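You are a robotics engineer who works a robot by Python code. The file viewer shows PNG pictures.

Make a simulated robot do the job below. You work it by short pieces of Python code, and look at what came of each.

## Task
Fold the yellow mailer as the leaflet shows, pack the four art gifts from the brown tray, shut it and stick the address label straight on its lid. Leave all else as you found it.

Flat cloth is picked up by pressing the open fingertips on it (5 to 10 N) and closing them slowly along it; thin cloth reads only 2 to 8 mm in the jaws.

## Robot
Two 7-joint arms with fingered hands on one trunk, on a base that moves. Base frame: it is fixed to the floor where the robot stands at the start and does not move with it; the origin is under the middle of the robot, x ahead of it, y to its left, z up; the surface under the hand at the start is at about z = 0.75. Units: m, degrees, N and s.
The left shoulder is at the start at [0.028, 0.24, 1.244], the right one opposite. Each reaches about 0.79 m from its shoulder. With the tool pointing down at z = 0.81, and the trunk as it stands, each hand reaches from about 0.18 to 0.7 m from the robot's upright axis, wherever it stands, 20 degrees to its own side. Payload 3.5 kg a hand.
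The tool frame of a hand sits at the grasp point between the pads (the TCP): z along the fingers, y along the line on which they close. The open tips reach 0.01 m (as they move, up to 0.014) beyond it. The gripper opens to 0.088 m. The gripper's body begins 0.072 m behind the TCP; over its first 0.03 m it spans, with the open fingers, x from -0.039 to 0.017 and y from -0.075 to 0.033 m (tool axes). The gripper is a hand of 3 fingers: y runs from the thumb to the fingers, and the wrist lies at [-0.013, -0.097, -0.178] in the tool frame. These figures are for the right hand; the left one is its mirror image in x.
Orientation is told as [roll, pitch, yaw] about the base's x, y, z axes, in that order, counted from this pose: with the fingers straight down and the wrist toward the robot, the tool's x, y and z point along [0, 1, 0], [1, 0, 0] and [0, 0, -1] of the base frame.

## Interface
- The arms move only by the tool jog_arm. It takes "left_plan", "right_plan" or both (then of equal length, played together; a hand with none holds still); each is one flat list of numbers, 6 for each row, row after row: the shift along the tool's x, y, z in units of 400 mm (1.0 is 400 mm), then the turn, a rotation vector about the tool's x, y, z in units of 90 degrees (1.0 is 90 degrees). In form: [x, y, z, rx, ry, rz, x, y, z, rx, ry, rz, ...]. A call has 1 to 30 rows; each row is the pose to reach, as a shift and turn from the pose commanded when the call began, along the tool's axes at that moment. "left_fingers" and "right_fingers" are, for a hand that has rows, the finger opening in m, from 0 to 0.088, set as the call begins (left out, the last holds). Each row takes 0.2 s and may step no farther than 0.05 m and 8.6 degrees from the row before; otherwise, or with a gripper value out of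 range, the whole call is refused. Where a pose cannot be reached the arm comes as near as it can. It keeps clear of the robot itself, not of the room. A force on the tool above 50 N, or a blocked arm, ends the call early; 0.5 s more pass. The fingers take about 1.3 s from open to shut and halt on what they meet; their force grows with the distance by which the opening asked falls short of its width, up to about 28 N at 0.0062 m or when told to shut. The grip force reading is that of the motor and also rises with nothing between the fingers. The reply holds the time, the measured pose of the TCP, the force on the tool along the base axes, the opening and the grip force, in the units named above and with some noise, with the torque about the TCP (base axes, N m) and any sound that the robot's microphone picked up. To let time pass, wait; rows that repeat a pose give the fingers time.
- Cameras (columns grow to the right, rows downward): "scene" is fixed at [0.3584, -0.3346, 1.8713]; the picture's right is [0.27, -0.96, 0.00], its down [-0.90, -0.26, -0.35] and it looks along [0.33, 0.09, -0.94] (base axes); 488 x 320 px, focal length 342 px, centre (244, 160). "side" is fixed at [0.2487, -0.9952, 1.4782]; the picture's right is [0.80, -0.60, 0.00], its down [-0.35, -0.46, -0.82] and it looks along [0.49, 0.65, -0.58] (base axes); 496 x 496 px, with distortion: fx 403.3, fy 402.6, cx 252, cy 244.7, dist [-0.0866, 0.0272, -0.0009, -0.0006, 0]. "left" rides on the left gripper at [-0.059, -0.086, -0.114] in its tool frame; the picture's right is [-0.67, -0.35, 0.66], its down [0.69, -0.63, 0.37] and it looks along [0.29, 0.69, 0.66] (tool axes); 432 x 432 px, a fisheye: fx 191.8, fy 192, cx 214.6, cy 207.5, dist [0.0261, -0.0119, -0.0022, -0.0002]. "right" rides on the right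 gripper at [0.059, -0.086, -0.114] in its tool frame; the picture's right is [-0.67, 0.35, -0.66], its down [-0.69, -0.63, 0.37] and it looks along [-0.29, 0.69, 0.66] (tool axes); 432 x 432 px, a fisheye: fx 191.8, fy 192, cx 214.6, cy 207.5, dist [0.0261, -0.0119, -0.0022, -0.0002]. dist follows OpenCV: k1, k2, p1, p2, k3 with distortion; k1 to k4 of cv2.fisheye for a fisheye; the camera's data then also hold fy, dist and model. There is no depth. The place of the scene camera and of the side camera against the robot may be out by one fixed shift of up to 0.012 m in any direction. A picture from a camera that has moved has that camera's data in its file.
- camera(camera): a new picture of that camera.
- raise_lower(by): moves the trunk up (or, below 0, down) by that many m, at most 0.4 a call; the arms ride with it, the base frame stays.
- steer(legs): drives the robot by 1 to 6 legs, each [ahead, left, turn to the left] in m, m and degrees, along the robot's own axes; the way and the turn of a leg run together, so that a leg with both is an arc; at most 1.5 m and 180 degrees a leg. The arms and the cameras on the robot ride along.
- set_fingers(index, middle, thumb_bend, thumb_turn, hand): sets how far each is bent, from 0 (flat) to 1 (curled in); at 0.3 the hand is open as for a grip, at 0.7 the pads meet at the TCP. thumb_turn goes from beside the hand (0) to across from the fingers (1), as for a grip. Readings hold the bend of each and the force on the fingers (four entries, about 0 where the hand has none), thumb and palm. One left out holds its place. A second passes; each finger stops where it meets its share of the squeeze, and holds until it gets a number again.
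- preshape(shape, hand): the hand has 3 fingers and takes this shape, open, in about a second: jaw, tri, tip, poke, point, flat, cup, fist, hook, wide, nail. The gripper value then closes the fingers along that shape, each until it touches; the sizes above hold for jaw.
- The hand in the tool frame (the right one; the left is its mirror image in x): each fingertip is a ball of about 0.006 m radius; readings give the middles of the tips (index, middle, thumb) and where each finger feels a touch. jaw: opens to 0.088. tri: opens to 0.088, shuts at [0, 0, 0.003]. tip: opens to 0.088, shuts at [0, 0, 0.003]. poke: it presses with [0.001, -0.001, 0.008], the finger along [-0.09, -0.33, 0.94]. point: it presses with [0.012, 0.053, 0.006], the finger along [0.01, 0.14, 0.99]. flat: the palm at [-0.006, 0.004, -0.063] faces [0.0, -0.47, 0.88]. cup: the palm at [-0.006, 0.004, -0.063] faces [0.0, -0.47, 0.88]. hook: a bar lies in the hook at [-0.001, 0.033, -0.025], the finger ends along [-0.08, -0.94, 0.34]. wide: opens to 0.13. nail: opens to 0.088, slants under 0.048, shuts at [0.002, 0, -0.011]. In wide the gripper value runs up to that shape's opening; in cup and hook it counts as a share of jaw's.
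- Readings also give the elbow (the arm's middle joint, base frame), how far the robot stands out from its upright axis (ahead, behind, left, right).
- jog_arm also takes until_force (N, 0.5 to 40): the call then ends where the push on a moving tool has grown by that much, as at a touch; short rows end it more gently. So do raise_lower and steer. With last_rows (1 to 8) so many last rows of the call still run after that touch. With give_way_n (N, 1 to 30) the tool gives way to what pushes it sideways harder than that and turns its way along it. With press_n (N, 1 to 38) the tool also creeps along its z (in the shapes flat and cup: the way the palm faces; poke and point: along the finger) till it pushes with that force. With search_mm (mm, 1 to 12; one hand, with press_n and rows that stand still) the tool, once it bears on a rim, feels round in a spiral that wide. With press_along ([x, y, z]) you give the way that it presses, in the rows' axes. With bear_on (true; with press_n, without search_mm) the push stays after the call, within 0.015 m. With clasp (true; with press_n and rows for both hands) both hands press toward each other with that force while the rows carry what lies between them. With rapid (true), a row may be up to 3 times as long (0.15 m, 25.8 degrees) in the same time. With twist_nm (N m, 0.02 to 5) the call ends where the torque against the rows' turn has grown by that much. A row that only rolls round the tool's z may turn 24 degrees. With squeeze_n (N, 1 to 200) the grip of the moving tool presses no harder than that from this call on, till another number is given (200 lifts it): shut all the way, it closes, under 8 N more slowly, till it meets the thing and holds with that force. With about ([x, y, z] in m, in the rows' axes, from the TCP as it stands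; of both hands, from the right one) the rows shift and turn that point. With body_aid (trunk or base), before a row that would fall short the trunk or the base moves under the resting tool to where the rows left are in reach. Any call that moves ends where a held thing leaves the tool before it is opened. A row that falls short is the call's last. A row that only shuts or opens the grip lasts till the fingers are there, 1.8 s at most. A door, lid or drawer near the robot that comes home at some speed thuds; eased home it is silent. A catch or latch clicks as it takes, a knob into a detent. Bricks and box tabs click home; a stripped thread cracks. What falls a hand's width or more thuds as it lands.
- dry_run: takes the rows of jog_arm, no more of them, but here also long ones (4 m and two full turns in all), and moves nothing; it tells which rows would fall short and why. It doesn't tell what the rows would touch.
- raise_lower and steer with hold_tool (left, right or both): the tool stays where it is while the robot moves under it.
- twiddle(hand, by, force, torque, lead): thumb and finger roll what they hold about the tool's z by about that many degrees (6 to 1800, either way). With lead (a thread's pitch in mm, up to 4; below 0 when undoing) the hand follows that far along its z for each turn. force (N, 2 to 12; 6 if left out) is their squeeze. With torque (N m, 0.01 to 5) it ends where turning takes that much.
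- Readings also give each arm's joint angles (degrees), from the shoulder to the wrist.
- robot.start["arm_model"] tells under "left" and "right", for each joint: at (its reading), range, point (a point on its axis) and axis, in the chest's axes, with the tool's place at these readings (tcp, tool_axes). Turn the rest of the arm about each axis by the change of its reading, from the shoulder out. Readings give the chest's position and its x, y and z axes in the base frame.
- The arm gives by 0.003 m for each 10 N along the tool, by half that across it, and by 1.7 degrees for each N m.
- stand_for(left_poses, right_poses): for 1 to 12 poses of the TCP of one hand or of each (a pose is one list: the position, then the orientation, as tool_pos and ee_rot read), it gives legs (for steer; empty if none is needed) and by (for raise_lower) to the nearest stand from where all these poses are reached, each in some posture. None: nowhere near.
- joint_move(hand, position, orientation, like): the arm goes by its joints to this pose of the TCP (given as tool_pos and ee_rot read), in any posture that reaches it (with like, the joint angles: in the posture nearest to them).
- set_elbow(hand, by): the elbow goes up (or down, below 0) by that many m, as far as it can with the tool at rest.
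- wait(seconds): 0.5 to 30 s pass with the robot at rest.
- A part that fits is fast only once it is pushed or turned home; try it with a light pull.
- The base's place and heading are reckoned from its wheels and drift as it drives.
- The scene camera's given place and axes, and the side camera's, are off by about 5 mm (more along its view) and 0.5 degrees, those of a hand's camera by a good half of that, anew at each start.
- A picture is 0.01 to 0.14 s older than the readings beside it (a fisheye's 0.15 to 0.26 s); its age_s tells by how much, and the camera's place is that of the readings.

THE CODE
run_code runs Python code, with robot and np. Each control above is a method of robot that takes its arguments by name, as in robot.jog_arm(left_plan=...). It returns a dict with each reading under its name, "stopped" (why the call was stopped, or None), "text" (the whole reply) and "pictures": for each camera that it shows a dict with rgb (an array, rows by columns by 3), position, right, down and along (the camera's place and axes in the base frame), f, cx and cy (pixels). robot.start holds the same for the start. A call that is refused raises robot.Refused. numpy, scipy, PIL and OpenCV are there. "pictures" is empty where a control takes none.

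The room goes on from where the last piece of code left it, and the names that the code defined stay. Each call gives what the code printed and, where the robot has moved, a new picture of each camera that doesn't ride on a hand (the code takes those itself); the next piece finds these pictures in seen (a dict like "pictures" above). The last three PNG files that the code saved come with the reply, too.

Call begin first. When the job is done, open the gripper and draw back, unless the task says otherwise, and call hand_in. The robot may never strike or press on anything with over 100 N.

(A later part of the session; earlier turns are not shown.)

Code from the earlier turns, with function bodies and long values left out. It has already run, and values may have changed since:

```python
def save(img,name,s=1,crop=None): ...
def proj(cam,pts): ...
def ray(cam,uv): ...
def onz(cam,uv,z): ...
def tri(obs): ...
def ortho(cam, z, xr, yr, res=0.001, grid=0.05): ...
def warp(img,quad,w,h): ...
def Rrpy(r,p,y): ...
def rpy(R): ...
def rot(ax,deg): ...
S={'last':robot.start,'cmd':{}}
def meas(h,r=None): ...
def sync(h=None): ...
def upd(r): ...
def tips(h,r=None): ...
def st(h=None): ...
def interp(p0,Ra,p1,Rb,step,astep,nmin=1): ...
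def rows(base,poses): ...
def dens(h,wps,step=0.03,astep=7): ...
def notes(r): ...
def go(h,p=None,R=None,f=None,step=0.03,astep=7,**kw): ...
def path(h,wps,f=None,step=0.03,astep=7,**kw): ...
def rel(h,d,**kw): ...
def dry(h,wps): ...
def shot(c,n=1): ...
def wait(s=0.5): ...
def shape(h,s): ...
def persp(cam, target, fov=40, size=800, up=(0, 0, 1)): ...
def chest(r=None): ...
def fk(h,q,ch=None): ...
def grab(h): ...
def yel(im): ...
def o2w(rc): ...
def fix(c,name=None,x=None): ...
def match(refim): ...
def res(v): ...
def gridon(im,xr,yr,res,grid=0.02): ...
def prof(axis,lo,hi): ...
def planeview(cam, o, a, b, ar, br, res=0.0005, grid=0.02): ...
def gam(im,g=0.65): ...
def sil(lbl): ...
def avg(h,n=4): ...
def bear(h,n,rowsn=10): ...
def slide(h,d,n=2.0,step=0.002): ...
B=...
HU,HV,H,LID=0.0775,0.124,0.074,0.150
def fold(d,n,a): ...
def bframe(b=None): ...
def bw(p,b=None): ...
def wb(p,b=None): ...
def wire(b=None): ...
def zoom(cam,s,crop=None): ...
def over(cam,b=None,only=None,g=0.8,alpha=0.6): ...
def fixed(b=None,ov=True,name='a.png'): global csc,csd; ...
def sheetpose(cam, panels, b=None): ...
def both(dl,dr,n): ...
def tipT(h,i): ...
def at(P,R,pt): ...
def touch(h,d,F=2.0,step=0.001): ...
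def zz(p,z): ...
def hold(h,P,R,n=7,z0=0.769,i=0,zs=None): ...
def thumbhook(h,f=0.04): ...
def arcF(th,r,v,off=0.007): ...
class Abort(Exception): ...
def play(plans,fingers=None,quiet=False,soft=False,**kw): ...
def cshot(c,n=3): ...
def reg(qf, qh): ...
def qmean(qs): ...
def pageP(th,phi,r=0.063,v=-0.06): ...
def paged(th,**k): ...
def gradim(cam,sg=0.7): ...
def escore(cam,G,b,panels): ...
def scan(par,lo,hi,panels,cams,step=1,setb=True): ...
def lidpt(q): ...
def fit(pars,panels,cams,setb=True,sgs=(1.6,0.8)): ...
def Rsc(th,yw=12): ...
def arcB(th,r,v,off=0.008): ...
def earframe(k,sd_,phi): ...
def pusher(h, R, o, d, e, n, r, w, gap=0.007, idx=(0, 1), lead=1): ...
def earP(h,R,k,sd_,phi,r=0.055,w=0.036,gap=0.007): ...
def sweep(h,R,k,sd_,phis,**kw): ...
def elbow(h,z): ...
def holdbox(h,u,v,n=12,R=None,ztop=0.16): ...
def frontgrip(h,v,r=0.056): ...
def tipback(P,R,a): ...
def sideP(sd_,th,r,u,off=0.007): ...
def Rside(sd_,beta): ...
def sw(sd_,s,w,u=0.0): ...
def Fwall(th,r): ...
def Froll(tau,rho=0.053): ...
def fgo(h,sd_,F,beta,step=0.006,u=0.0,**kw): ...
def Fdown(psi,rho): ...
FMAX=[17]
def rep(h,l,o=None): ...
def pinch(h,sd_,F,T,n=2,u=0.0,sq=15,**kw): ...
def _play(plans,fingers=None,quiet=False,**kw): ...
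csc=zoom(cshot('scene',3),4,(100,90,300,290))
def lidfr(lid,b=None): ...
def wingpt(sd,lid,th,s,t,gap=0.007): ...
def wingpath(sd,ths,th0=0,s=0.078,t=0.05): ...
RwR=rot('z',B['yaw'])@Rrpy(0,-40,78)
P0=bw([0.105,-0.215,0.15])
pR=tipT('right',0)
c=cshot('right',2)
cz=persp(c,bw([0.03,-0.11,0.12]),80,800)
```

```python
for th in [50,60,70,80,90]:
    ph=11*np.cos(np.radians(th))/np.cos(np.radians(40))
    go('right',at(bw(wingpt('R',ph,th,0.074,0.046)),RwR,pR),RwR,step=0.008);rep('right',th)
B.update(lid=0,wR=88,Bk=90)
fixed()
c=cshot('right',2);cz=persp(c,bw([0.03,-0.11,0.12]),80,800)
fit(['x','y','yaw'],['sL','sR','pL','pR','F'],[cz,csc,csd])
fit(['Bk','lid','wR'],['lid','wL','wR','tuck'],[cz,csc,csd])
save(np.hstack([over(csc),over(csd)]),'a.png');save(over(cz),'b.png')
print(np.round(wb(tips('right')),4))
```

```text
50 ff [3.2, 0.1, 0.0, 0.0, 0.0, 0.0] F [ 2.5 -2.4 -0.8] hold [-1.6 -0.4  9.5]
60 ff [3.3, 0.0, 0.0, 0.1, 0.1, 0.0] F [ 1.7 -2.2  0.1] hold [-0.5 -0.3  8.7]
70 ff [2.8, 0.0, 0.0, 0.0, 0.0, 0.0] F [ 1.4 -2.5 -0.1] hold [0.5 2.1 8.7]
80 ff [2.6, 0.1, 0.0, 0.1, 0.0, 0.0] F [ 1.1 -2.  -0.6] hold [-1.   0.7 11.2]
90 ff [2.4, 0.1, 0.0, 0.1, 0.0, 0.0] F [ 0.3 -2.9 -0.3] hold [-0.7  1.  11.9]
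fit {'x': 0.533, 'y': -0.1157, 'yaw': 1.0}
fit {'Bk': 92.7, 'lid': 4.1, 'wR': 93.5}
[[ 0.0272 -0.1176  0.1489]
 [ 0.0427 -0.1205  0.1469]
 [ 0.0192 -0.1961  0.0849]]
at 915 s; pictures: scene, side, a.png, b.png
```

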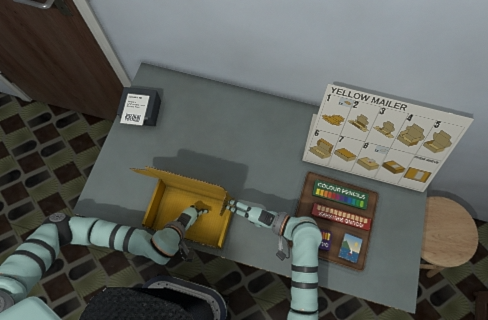

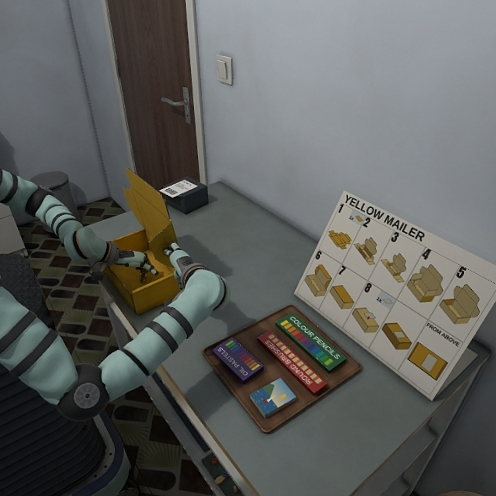

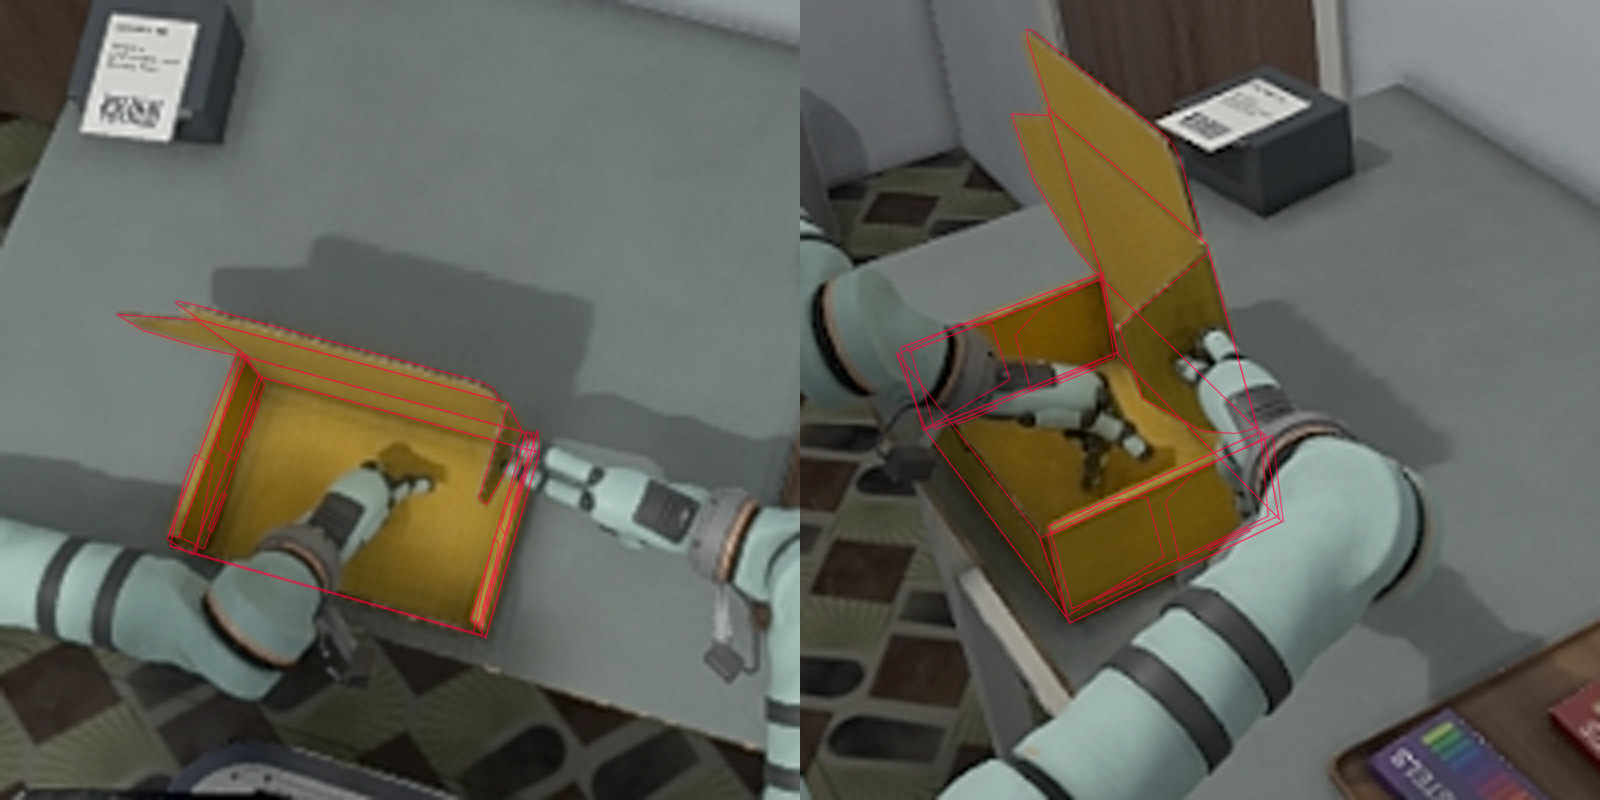

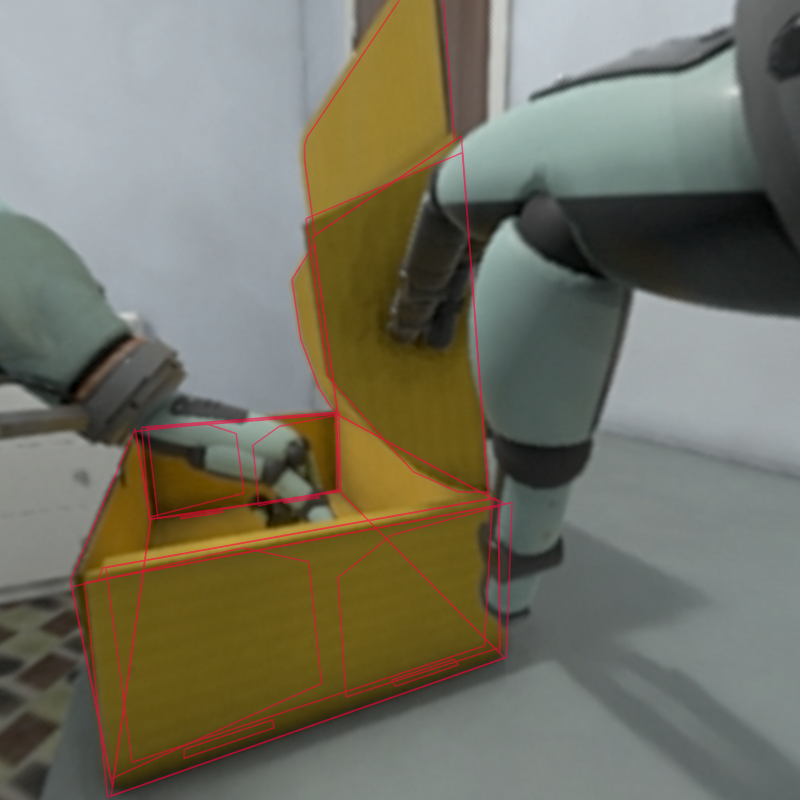

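```python
for th in [80,70,60,50,42]:
    go('right',at(bw(wingpt('R',3,th,0.074,0.048)),RwR,pR),RwR,step=0.008);rep('right',th)
rel('right',[0,-0.05,0.0])
B.update(lid=2,wR=60)
fixed()
c=cshot('right',2);cz=persp(c,bw([0.03,-0.11,0.12]),80,800)
fit(['x','y','yaw'],['sL','sR','pL','pR','F'],[cz,csc,csd])
fit(['Bk','lid','wR'],['lid','wL','wR','tuck'],[cz,csc,csd])
sync('left')
rel('left',[0,0,0.012],step=0.003)
rel('left',[-0.005,0,0.125],step=0.015)
go('left',[0.53,0.04,0.90],Rrpy(0,-12,-9))
go('left',[0.56,0.12,0.90],Rrpy(0,-25,-45))
shape('left','jaw')
fixed();st()
```

```text
80 ff [1.0, 0.0, 0.1, 0.1, 0.1, 0.1] F [ 0.9 -1.5  0.5] hold [-4.1  0.9 11. ]
70 ff [0.9, 0.1, 0.0, 0.1, 0.1, 0.0] F [ 0.4 -0.4 -0.3] hold [-4.9 -0.   9.8]
60 ff [0.7, 0.0, 0.1, 0.0, 0.0, 0.1] F [-0.8  0.5  0.3] hold [-4.6  1.8 10.9]
50 ff [0.1, 0.1, 0.1, 0.0, 0.0, 0.1] F [0.1 0.1 0. ] hold [-4.6  0.6 10.8]
42 ff [0.1, 0.0, 0.0, 0.1, 0.0, 0.0] F [-0.3 -0.4 -0.4] hold [-4.5  0.8 11.6]
fit {'x': 0.5334, 'y': -0.1151, 'yaw': 1.2}
fit {'Bk': 90.8, 'lid': 3.5, 'wR': 63.3}
L p [0.5592, 0.1175, 0.9003] rot [0.1, -24.6, -44.8] F [0.6, 0.2, 0.0] w 0.0332 ff [0.0, 0.0, 0.1, 0.0, 0.0, 0.0] q [41, 87, -54, 123, 59, -11, 24]
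R p [0.5747, -0.355, 0.8668] rot [-0.4, -40.0, 81.1] F [0.3, 0.4, 0.3] w 0.0806 ff [0.0, 0.0, 0.0, 0.0, 0.1, 0.0] q [26, 43, -3, 79, 148, -96, -53]
at 933 s; pictures: scene, side, a.png
```

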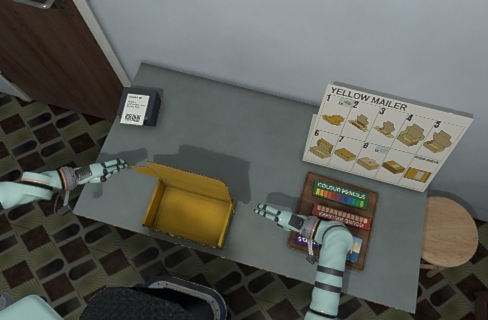

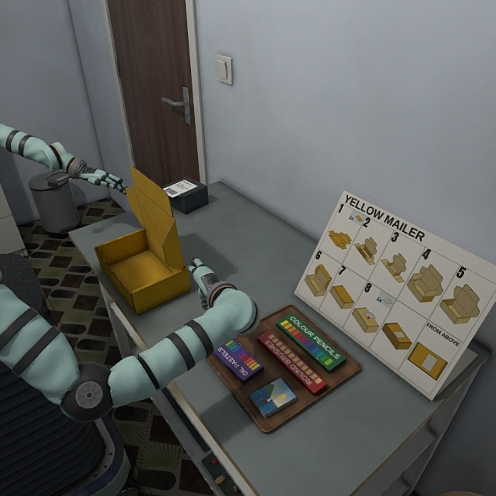

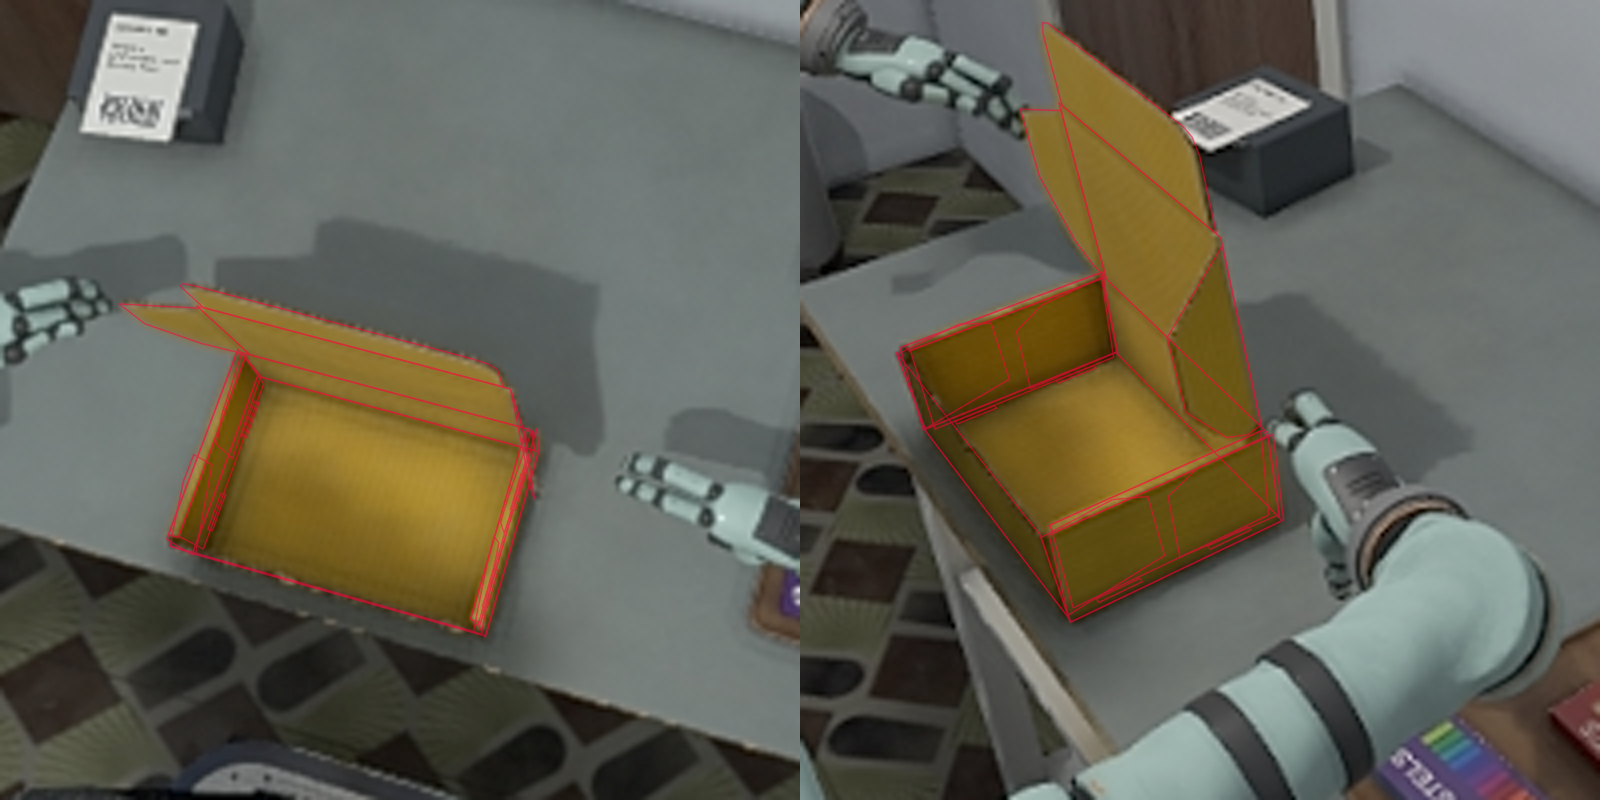

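```python
go('right',[0.55,-0.33,0.90],Rrpy(0,-20,45))
shape('right','poke');wait(0.6)
go('right',[0.52,-0.22,0.90],Rrpy(0,-14,13))
holdbox('right',0.0,0.02,10,R=Rrpy(0,-14,13),ztop=0.145)
go('left',f=0.088)
RwL=rot('z',B['yaw'])@Rrpy(0,-40,-78);pL=tipT('left',0)
r=go('left',at(bw([0.06,0.24,0.15]),RwL,pL),RwL)
r=go('left',at(bw([0.098,0.215,0.15]),RwL,pL),RwL)
st();print(np.round(wb(tips('left')),4))
fixed()
c=cshot('left',2);cz=persp(c,bw([0.03,0.11,0.12]),80,800)
fit(['x','y','yaw'],['sL','sR','pL','pR','F'],[cz,csc,csd])
fit(['Bk','lid','wL'],['lid','wL','wR','tuck'],[cz,csc,csd])
save(np.hstack([over(csc),over(csd)]),'a.png');save(over(cz),'b.png')
```

```text
>> stopped in row 14 (right hand): touch
hold right [-0.0014  0.0202  0.0059] [-2.2, 0.2, 8.7] [8.6, 0.1, 0.1, 0.1, 0.0, 0.0]
L p [0.611, 0.1435, 0.8621] rot [-0.3, -39.8, -76.7] F [-1.0, -0.5, 0.4] w 0.0363 ff [0.0, 0.0, 0.0, 0.1, 0.0, 0.1] q [80, 67, -114, 73, 10, 73, 25]
R p [0.5323, -0.0965, 0.7597] rot [-0.1, -14.5, 13.2] F [-1.0, -0.8, 9.7] w 0.0 ff [10.2, 0.0, 0.0, 0.0, 0.0, 0.0] q [32, 20, -57, 108, 12, -87, 85]
[[0.0961 0.2158 0.1498]
 [0.1036 0.2191 0.1423]
 [0.0809 0.2511 0.1605]]
fit {'x': 0.5445, 'y': -0.1004, 'yaw': 3.8}
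fit {'Bk': 91.7, 'lid': 1.0, 'wL': 7.9}
at 957 s; pictures: scene, side, a.png, b.png
```

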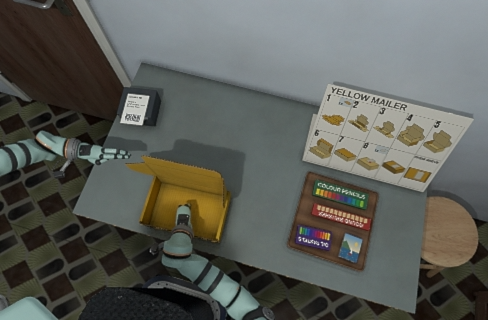

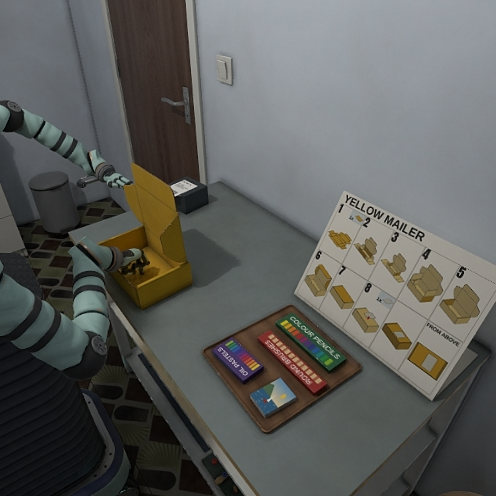

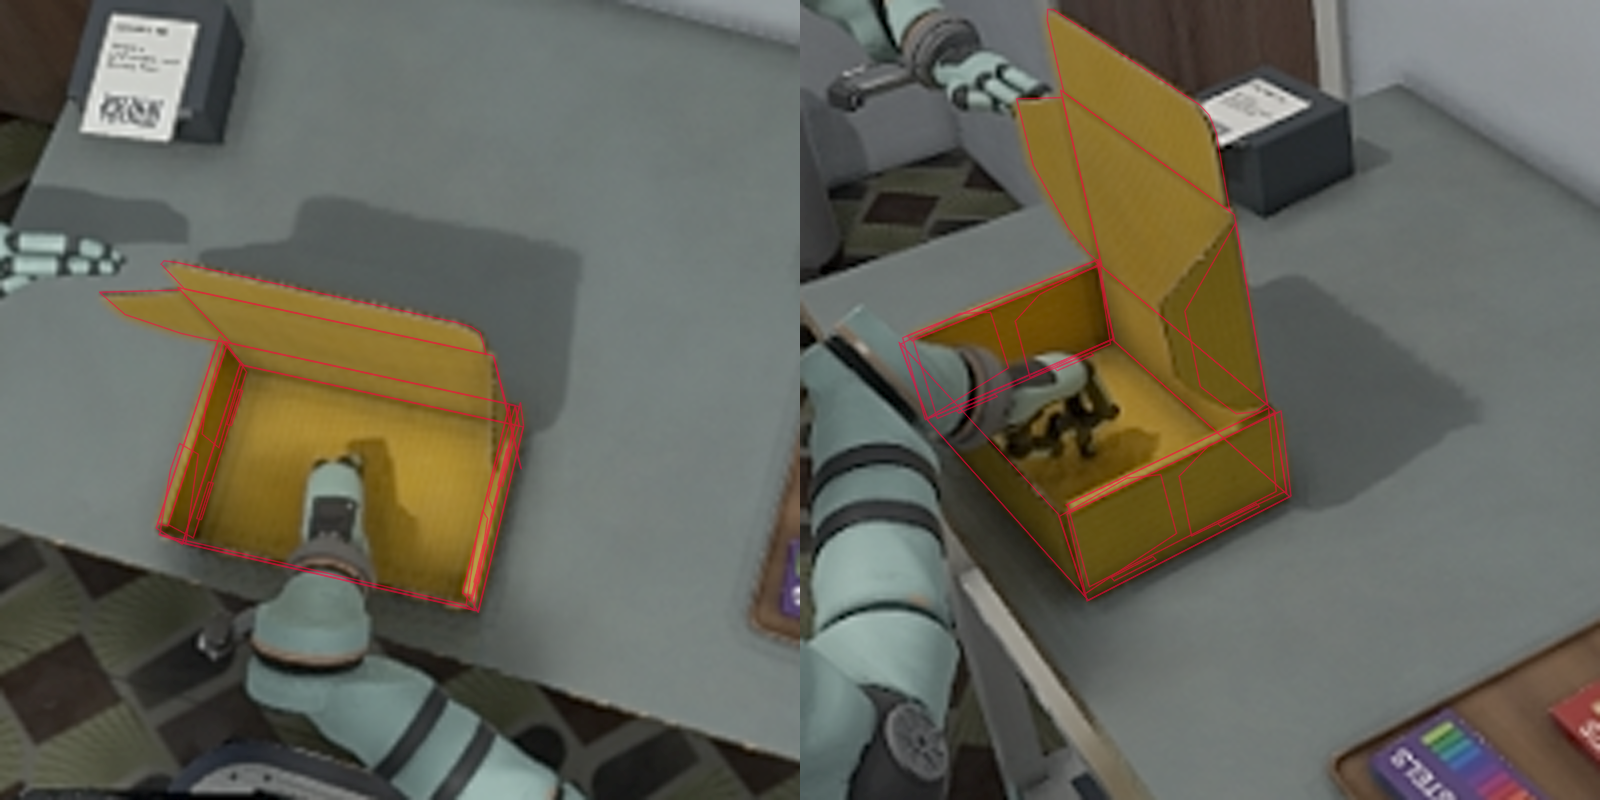

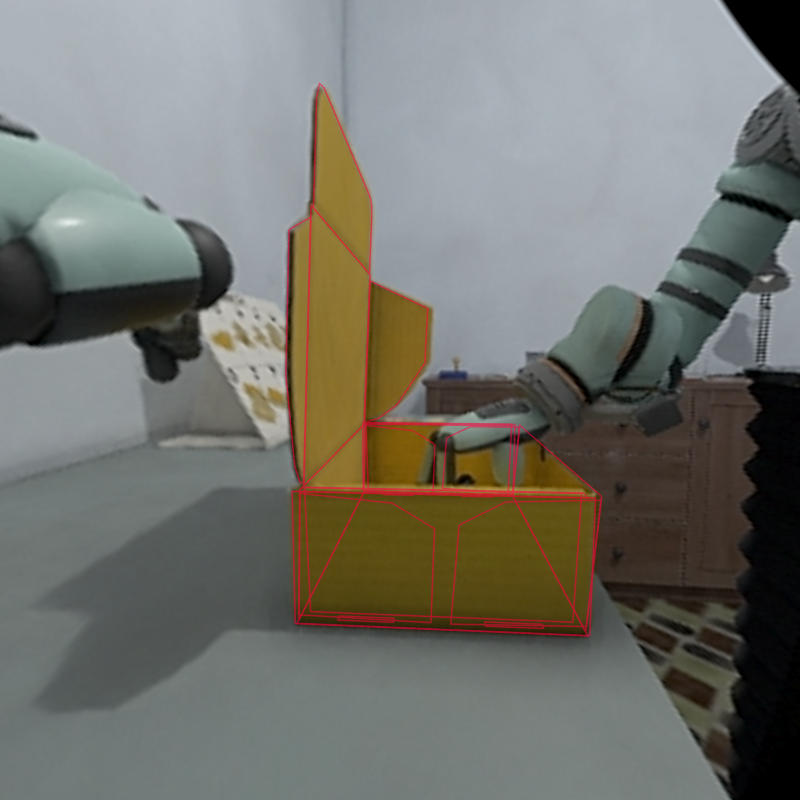

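```python
rel('left',[-0.02,0.06,0.01])
r=shape('left','flat');print(r['left_fingertips'])
r=shape('left','jaw');wait(0.6);r=S['last'];print(r['left_fingertips'],r['left_gripper_width'])
scan('wR',50,100,['wR'],[csc,csd,cz])
st()
```

```text
[[-0.0092, 0.0803, -0.0187], [0.0096, 0.0872, -0.0139], [-0.0399, 0.0426, -0.0361]]
[[-0.0052, 0.0503, 0.0019], [0.0087, 0.0498, 0.0027], [0.0001, -0.0516, 0.001]] 0.0808
wR best 80.0 per cam [79.0, 82.0, 74.0]
L p [0.5924, 0.2026, 0.8733] rot [-0.2, -39.8, -76.6] F [-0.3, -0.1, -0.1] w 0.0808 ff [0.0, 0.0, 0.0, 0.1, 0.0, 0.1] q [80, 73, -117, 71, 5, 83, 22]
R p [0.5336, -0.0971, 0.76] rot [-0.1, -14.5, 13.2] F [0.0, -0.2, 10.6] w 0.0 ff [10.6, 0.0, 0.0, 0.0, 0.1, 0.0] q [32, 19, -56, 108, 12, -87, 85]
at 963 s; pictures: scene, side
```

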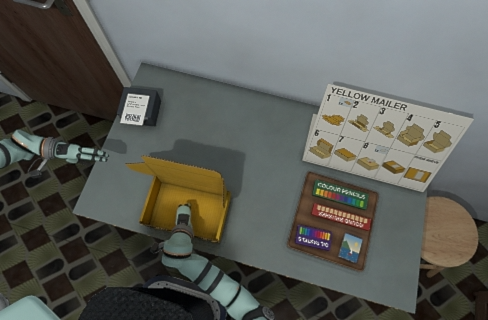

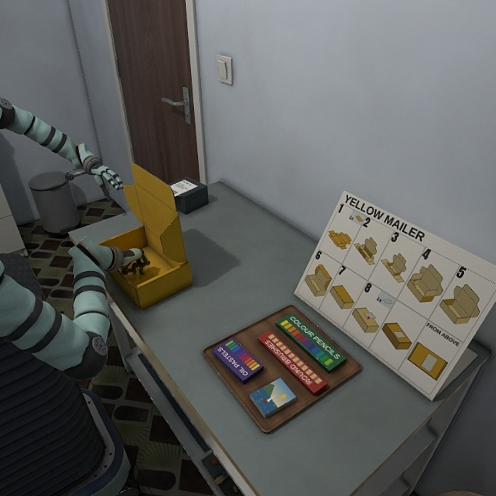

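```python
RwL=rot('z',B['yaw'])@Rrpy(0,-40,-80);pL=tipT('left',0)
go('left',at(bw([0.094,0.21,0.15]),RwL,pL),RwL)
go('left',at(bw([0.092,0.163,0.15]),RwL,pL),RwL,step=0.015);rep('left','start')
for th,ph in [(8,1),(16,5),(25,9),(35,12),(45,12)]:
    go('left',at(bw(wingpt('L',ph,th,0.074,0.049)),RwL,pL),RwL,step=0.008);rep('left',th)
B.update(lid=11,wL=42)
fixed()
c=cshot('left',2);cz=persp(c,bw([0.03,0.11,0.12]),80,800)
fit(['x','y','yaw'],['sL','sR','pL','pR','F'],[cz,csc,csd])
fit(['Bk','lid','wL'],['lid','wL','wR','tuck'],[cz,csc,csd])
save(np.hstack([over(csc),over(csd)]),'a.png');save(over(cz),'b.png')
print(np.round(wb(tips('left')),4))
```

```text
start ff [0.0, 0.0, 0.1, 0.0, 0.1, 0.0] F [-0.  -0.1  0.2] hold [-0.2 -0.2  8.9]
8 ff [0.0, 0.0, 0.1, 0.0, 0.0, 0.0] F [-0.7  0.   0.4] hold [ 1.7  0.2 10.6]
16 ff [0.9, 0.0, 0.0, 0.0, 0.1, 0.1] F [ 1.8 -0.2  0. ] hold [0.  0.1 9.1]
25 ff [1.8, 0.0, 0.1, 0.0, 0.0, 0.0] F [ 2.3  0.  -0.1] hold [-0.3  0.2 11.3]
35 ff [2.7, 0.1, 0.0, 0.0, 0.0, 0.1] F [1.8 0.9 1.5] hold [-1.  -0.  11.6]
45 ff [2.5, 0.0, 0.0, 0.1, 0.0, 0.1] F [2.1 1.8 0.3] hold [-0.3 -0.2 10. ]
fit {'x': 0.5454, 'y': -0.0997, 'yaw': 3.8}
fit {'Bk': 93.5, 'lid': 11.3, 'wL': 42.2}
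[[0.0261 0.1614 0.1294]
 [0.0415 0.1556 0.1389]
 [0.0177 0.2305 0.0758]]
at 973 s; pictures: scene, side, a.png, b.png
```

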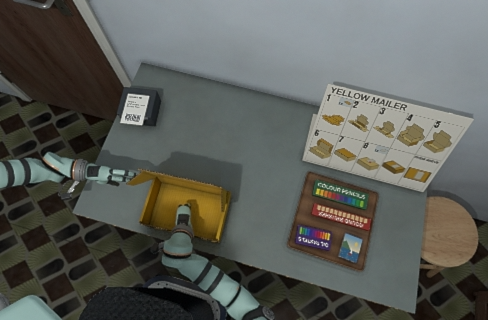

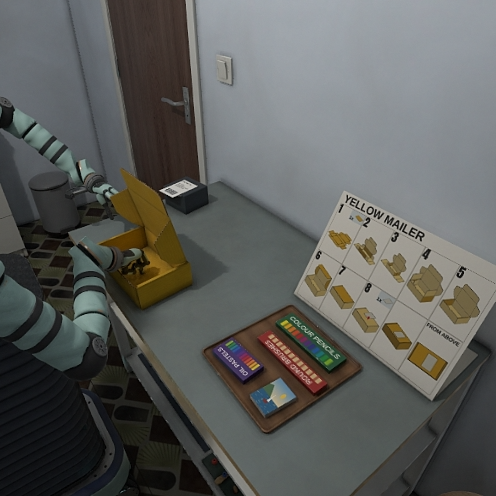

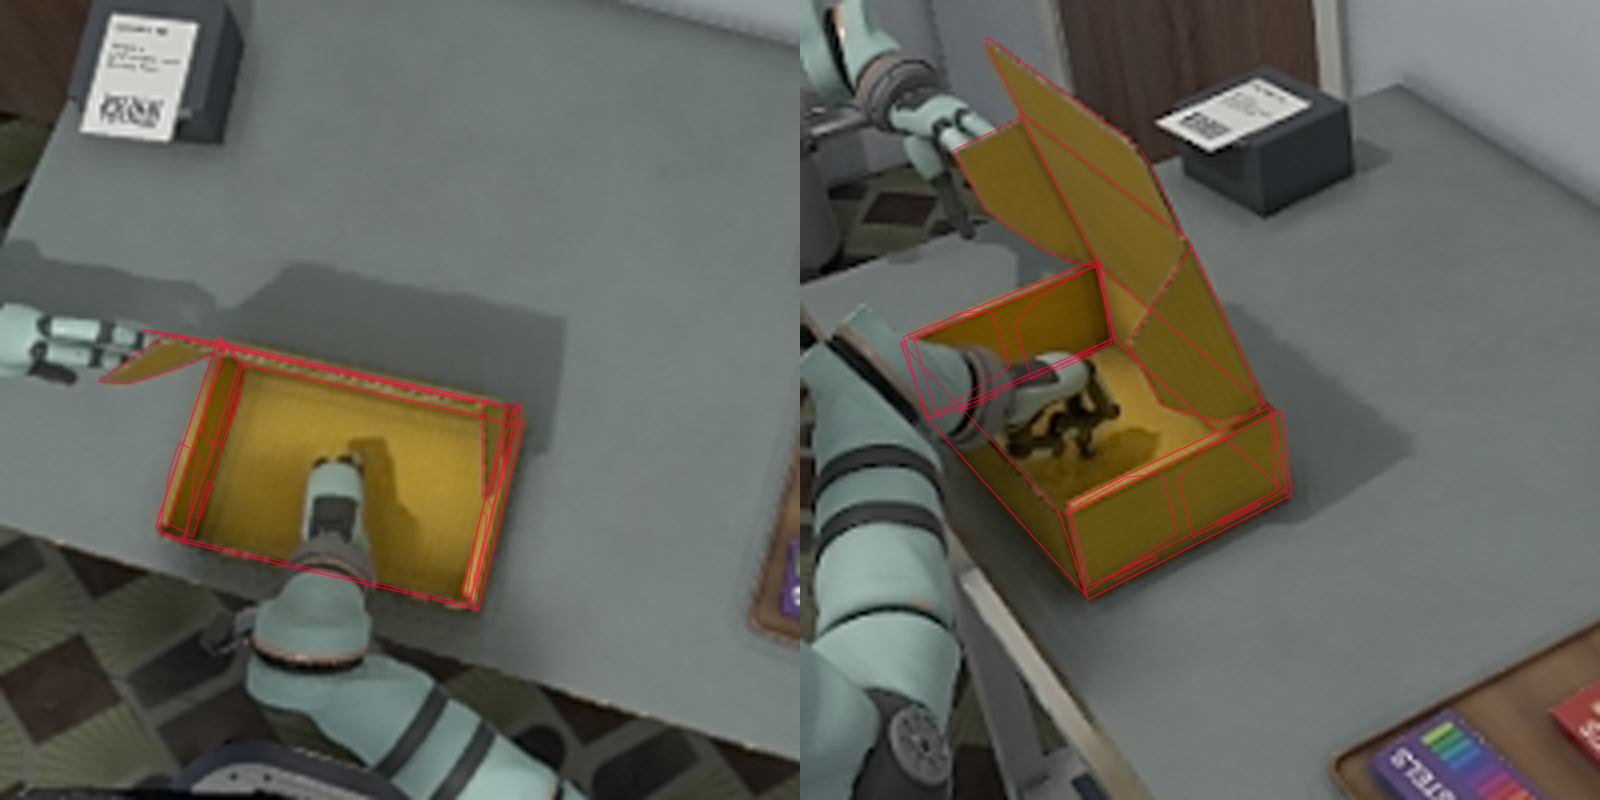

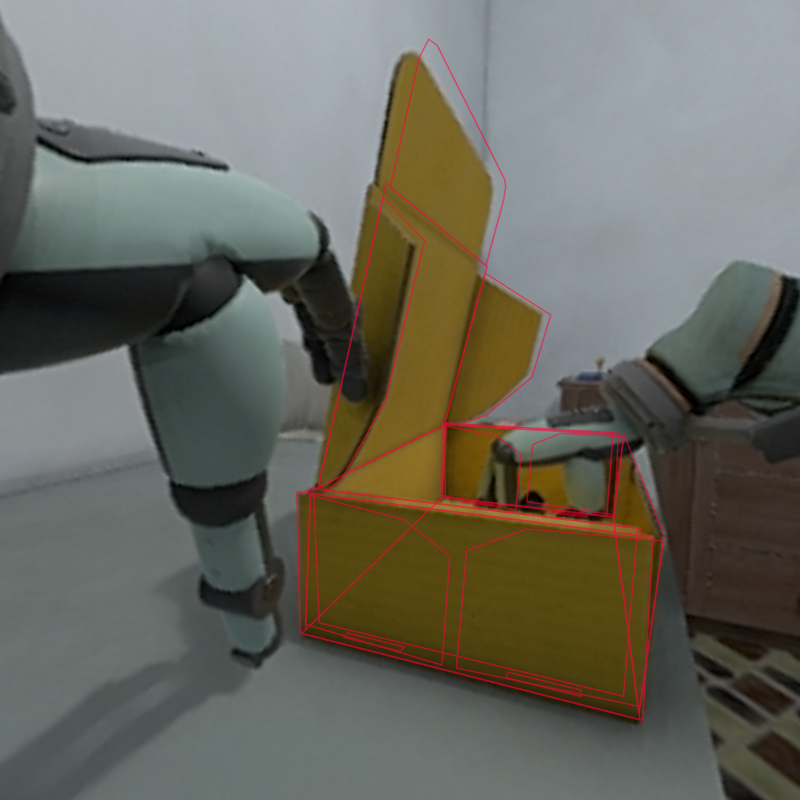

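```python
B.update(Bk=92)
for th in [53,62,71,80,88]:
    ph=2+9*np.cos(np.radians(th))/np.cos(np.radians(45))
    go('left',at(bw(wingpt('L',ph,th,0.079,0.046)),RwL,pL),RwL,step=0.008);rep('left',th)
B.update(lid=3,wL=88)
fixed()
c=cshot('left',2);cz=persp(c,bw([0.03,0.11,0.12]),80,800)
fit(['x','y','yaw'],['sL','sR','pL','pR','F'],[cz,csc,csd])
fit(['Bk','lid','wL','wR'],['lid','wL','wR','tuck'],[csc,csd])
save(np.hstack([over(csc),over(csd)]),'a.png');save(over(cz),'b.png')
print(np.round(wb(tips('left')),4))
```

```text
53 ff [1.9, 0.0, 0.0, 0.0, 0.0, 0.0] F [ 1.4  1.7 -0.6] hold [-0.3 -0.3 10.7]
62 ff [2.2, 0.0, 0.1, 0.1, 0.0, 0.1] F [-0.3  2.4  0. ] hold [-1.3 -0.3  9.8]
71 ff [2.3, 0.1, 0.1, 0.0, 0.0, 0.0] F [-0.5  1.8 -0.5] hold [-1.   0.4 10.3]
80 ff [1.7, 0.0, 0.1, 0.1, 0.1, 0.1] F [ 1.5  1.8 -0.8] hold [-0.6 -0.2  8.7]
88 ff [0.6, 1.8, 0.0, 0.1, 0.0, 0.0] F [0.5 3.3 0.1] hold [-0.8 -0.8 10.3]
fit {'x': 0.5468, 'y': -0.1001, 'yaw': 3.9}
fit {'Bk': 93.0, 'lid': 0.7, 'wL': 89.6, 'wR': 79.2}
[[0.0199 0.128  0.1405]
 [0.0353 0.1261 0.1457]
 [0.013  0.2005 0.0836]]
at 979 s; pictures: scene, side, a.png, b.png
```

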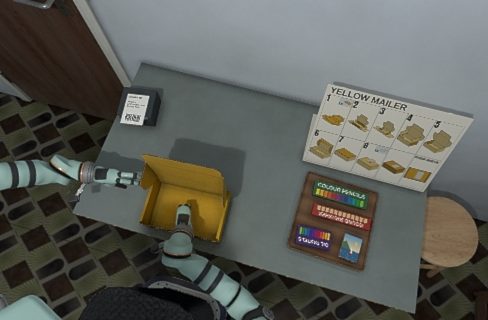

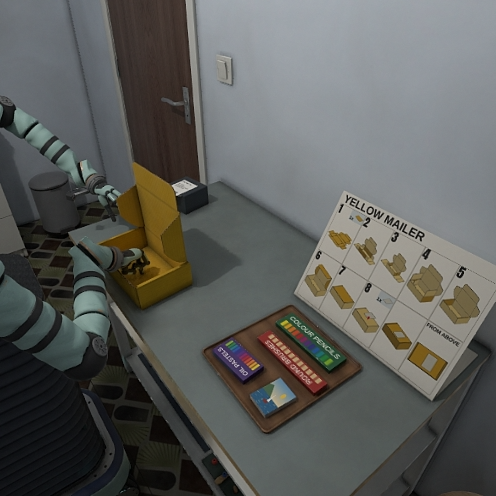

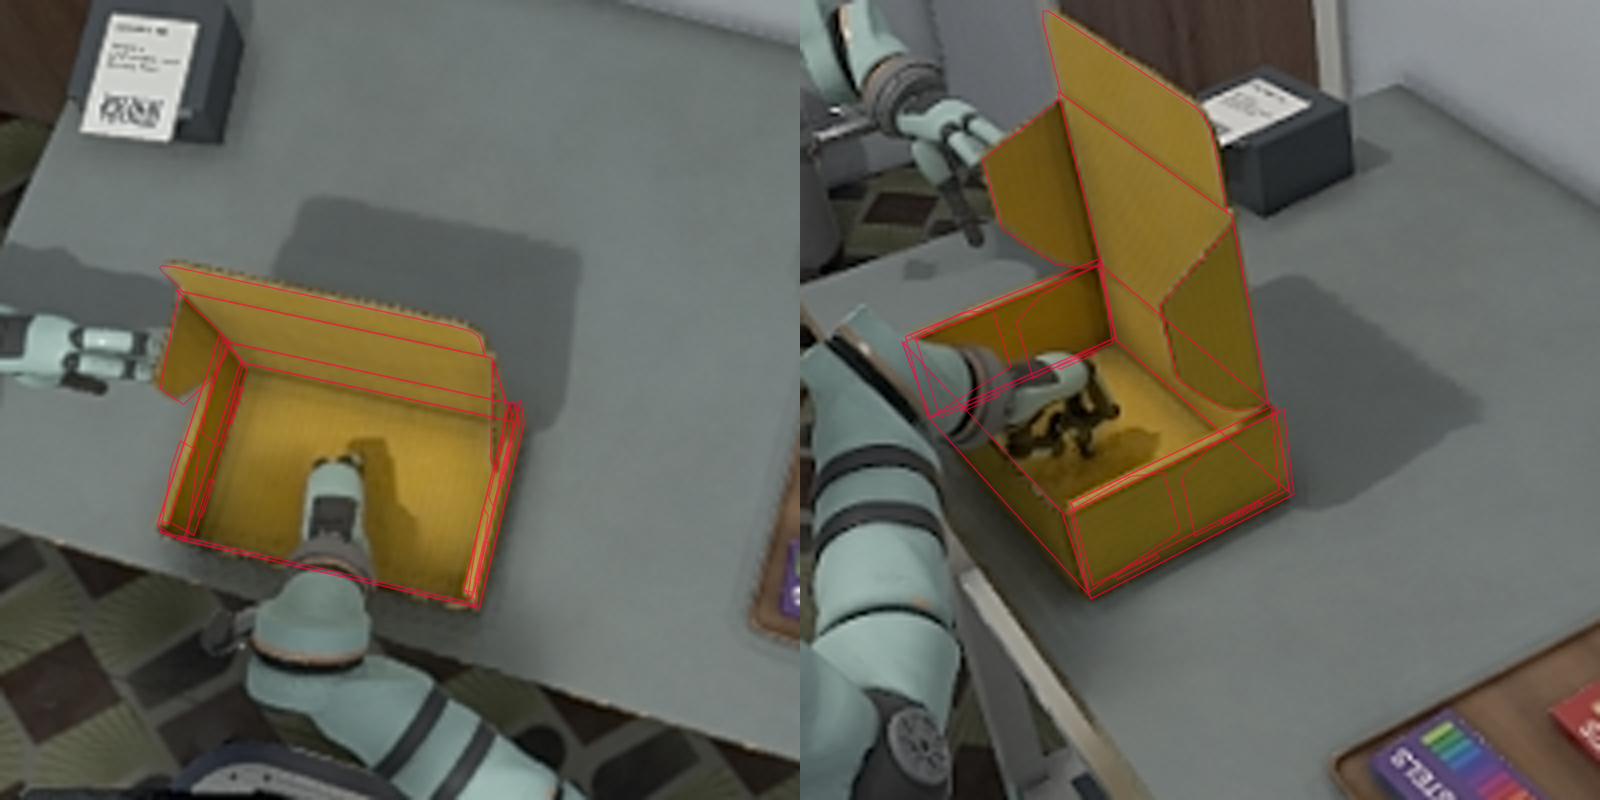

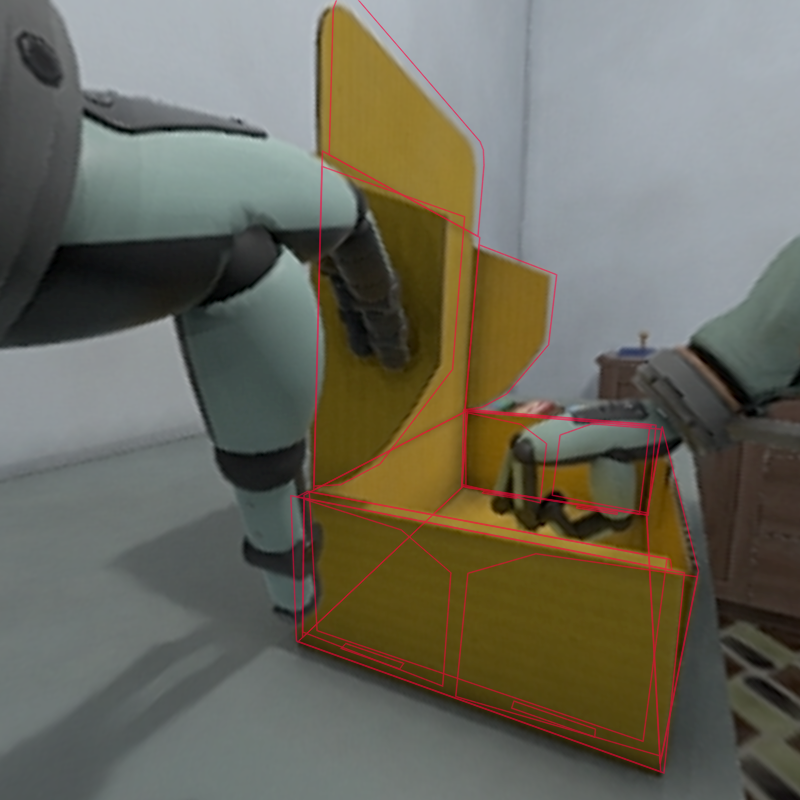

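```python
for th in [76,64,52,42]:
    go('left',at(bw(wingpt('L',2,th,0.079,0.048)),RwL,pL),RwL,step=0.008);rep('left',th)
rel('left',[0,0.05,0.01])
B.update(lid=2,wL=58)
fixed()
fit(['Bk','lid','wL','wR','tuck'],['lid','wL','wR','tuck'],[csc,csd])
def tuckpt(lid,th,d,v,gap=0):
    org,dd,n=lidfr(lid);org=org+dd*LID;e,nn=fold(dd,n,th);return org+e*d+np.array([0,v,0])-nn*gap
Rz=lambda: rot('z',B['yaw'])
Pt=tuckpt(B['lid'],0,0.04,0.07);print(Pt)
wps=[(bw([0.05,0.25,0.27]),Rz()@Rrpy(0,-25,-45)),(bw([0.065,0.19,0.34]),Rz()@Rrpy(0,-8,-10)),(bw([Pt[0],0.07,0.33]),Rz()@Rrpy(0,-3,0))]
print(dry('left',wps))
```

```text
76 ff [0.9, 0.0, 0.0, 0.0, 0.0, 0.0] F [ 1.   0.5 -0.2] hold [1.  0.  9.5]
64 ff [0.7, 0.0, 0.0, 0.0, 0.0, 0.0] F [ 0.1  0.4 -0.3] hold [-0.  -0.1  9.3]
52 ff [0.0, 0.0, 0.0, 0.0, 0.0, 0.0] F [-0.8  0.4 -0.9] hold [-0.6 -0.1 10.5]
42 ff [0.0, 0.0, 0.0, 0.0, 0.1, 0.0] F [0.2 0.2 1. ] hold [-0.6 -0.3  9.6]
fit {'Bk': 93.8, 'lid': -0.6, 'wL': 58.1, 'wR': 78.8, 'tuck': 0.6}
[0.06198965 0.07       0.26354105]
left hand would fall short: row 2, 3 (row 2: joint 5, 7 at its end (1 is at the shoulder); short by 0.032 m and 14.0 degrees; another posture of the arm reaches the last pose; with body_aid the robot looks for a place from which the rows are in reach)
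left fingertips at the last pose, as now bent (base frame): [[0.654, -0.028, 1.082], [0.654, -0.014, 1.081], [0.554, -0.03, 1.078]]
{'stopped': None, 'text': 'left hand would fall short: row 2, 3 (row 2: joint 5, 7 at its end (1 is at the shoulder); short by 0.032 m and 14.0 degrees; another posture of the arm reaches the last pose; with body_aid the robot looks for a place from which the rows are in reach)\nleft fingertips at the last pose, as now bent (base frame): [[0.654, -0.028, 1.082], [0.654, -0.014, 1.081], [0.554, -0.03, 1.078]]', 'left hand would fall short': 'row 2, 3 (row 2: joint 5, 7 at its end (1 is at the shoulder); short by 0.032 m and 14.0 degrees; another posture of the arm reaches the last pose; with body_aid the robot looks for a place from which the rows are in reach)', 'left fingertips at the last pose, as now bent (base frame)': [[0.654, -0.028, 1.082], [0.654, -0.014, 1.081], [0.554, -0.03, 1.078]], 'pictures': {}}
at 984 s; pictures: scene, side, a.png
```

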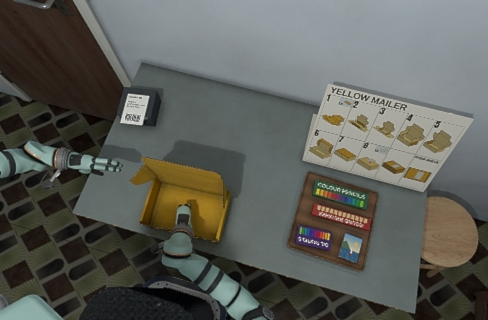

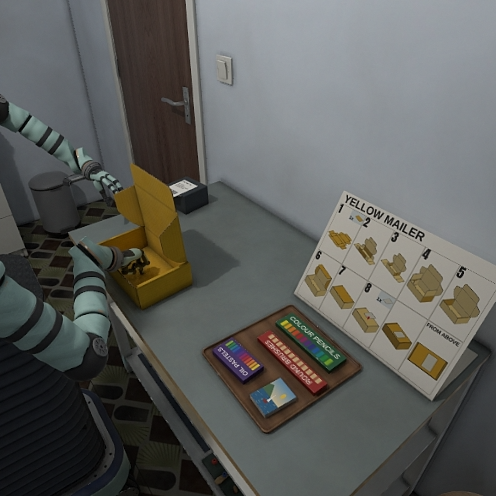

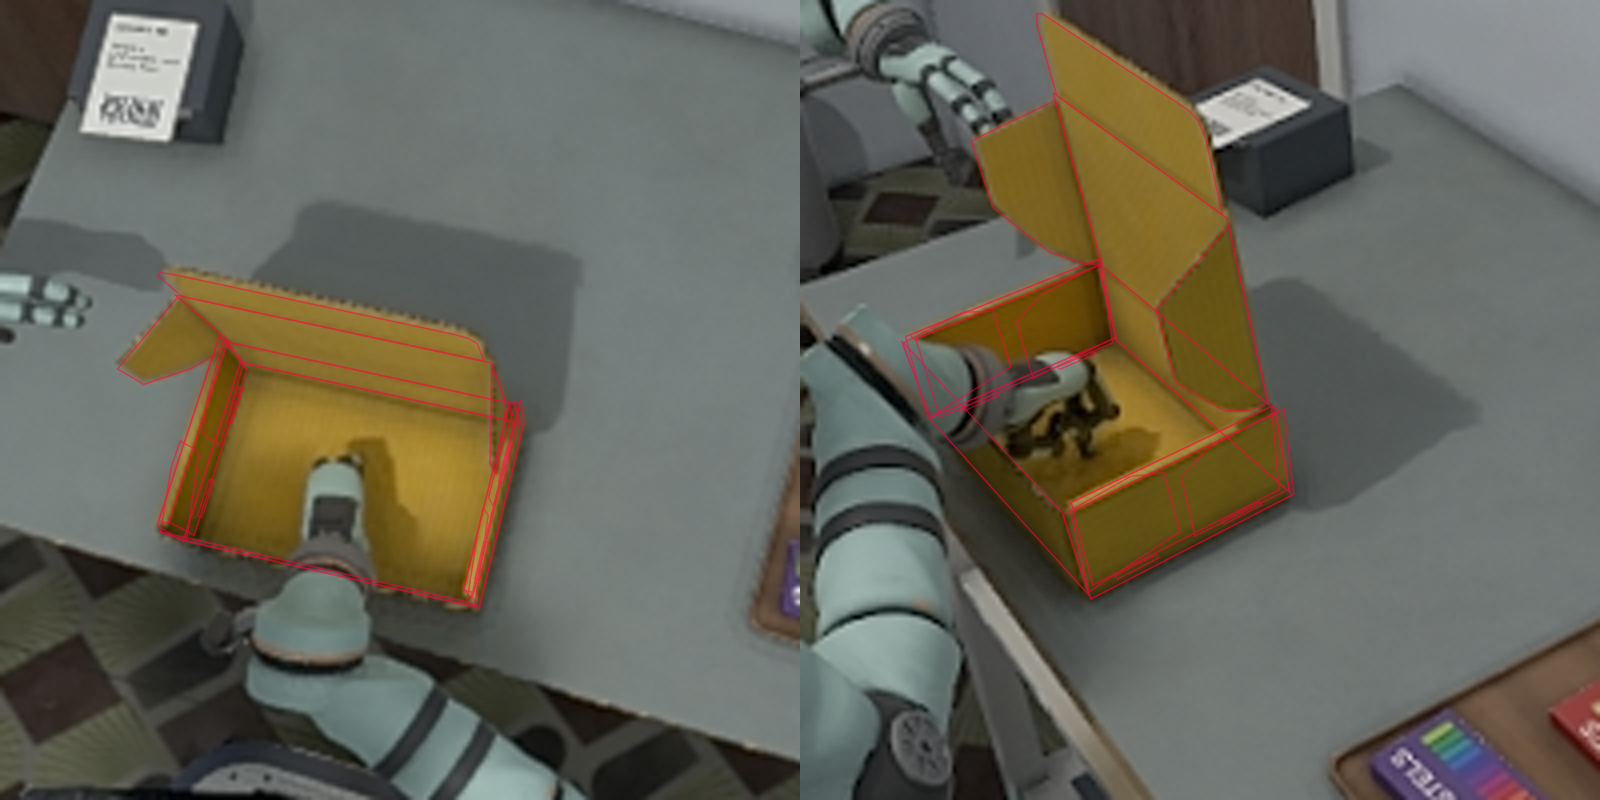

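```python
st('left');print(S['last']['left_elbow'])
go('left',[0.53,0.24,0.93],Rrpy(0,-35,-55))
st('left');print(S['last']['left_elbow'])
r=upd(robot.set_elbow(hand='left',by=-0.2));print(r['stopped']);st('left');print(S['last']['left_elbow'])
print([j['range'] for j in robot.start['arm_model']['left']['joints']] if 'joints' in robot.start['arm_model']['left'] else robot.start['arm_model']['left'])
```

```text
L p [0.5718, 0.1464, 0.8801] rot [-0.3, -39.8, -76.1] F [-0.7, 0.0, -0.1] w 0.0851 ff [0.0, 0.0, 0.0, 0.1, 0.0, 0.1] q [84, 77, -116, 88, 12, 67, 24]
[0.3434, 0.376, 1.1622]
L p [0.5313, 0.2394, 0.932] rot [-0.3, -34.9, -54.9] F [0.0, 0.3, -0.1] w 0.0851 ff [0.0, 0.1, 0.0, 0.0, 0.0, 0.0] q [88, 102, -119, 106, 18, 49, 32]
[0.2243, 0.417, 1.2138]
None
L p [0.5319, 0.24, 0.9321] rot [-0.4, -34.9, -55.1] F [0.6, 0.0, 0.5] w 0.0851 ff [0.0, 0.0, 0.0, 0.1, 0.1, 0.1] q [-2, 86, -6, 104, -31, 45, 77]
[0.1635, 0.438, 1.1027]
{'at': [7.48, -1.51, 1.56, 133.02, 41.96, -124.78, 43.06], 'range': [[-66.0, 170.0], [-23.0, 147.0], [-147.0, 147.0], [2.0, 144.0], [-164.0, 164.0], [-164.0, 164.0], [-172.0, 172.0]], 'point': [[0.0383, 0.1728, 0.0012], [0.0409, 0.2401, 0.0013], [0.0521, 0.2376, -0.0883], [0.107, 0.2312, -0.2937], [0.1878, 0.2314, -0.2419], [0.3123, 0.2336, -0.0926], [0.3476, 0.2336, -0.1348]], 'axis': [[0.0004, -0.9553, -0.2957], [0.9913, -0.0385, 0.1257], [-0.1246, 0.0285, 0.9918], [-0.0147, -0.9995, 0.0269], [-0.6403, -0.0112, -0.768], [-0.7744, -0.6327, 0.0036], [-0.6422, -0.0002, 0.7666]], 'slides': [False, False, False, False, False, False, False], 'tcp': [0.4182, 0.221, -0.2652], 'tool_axes': [[0.0, 1.0, 0.0002], [0.9987, 0.0, 0.0515], [0.0515, 0.0002, -0.9987]]}
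at 988 s; pictures: scene, side
```

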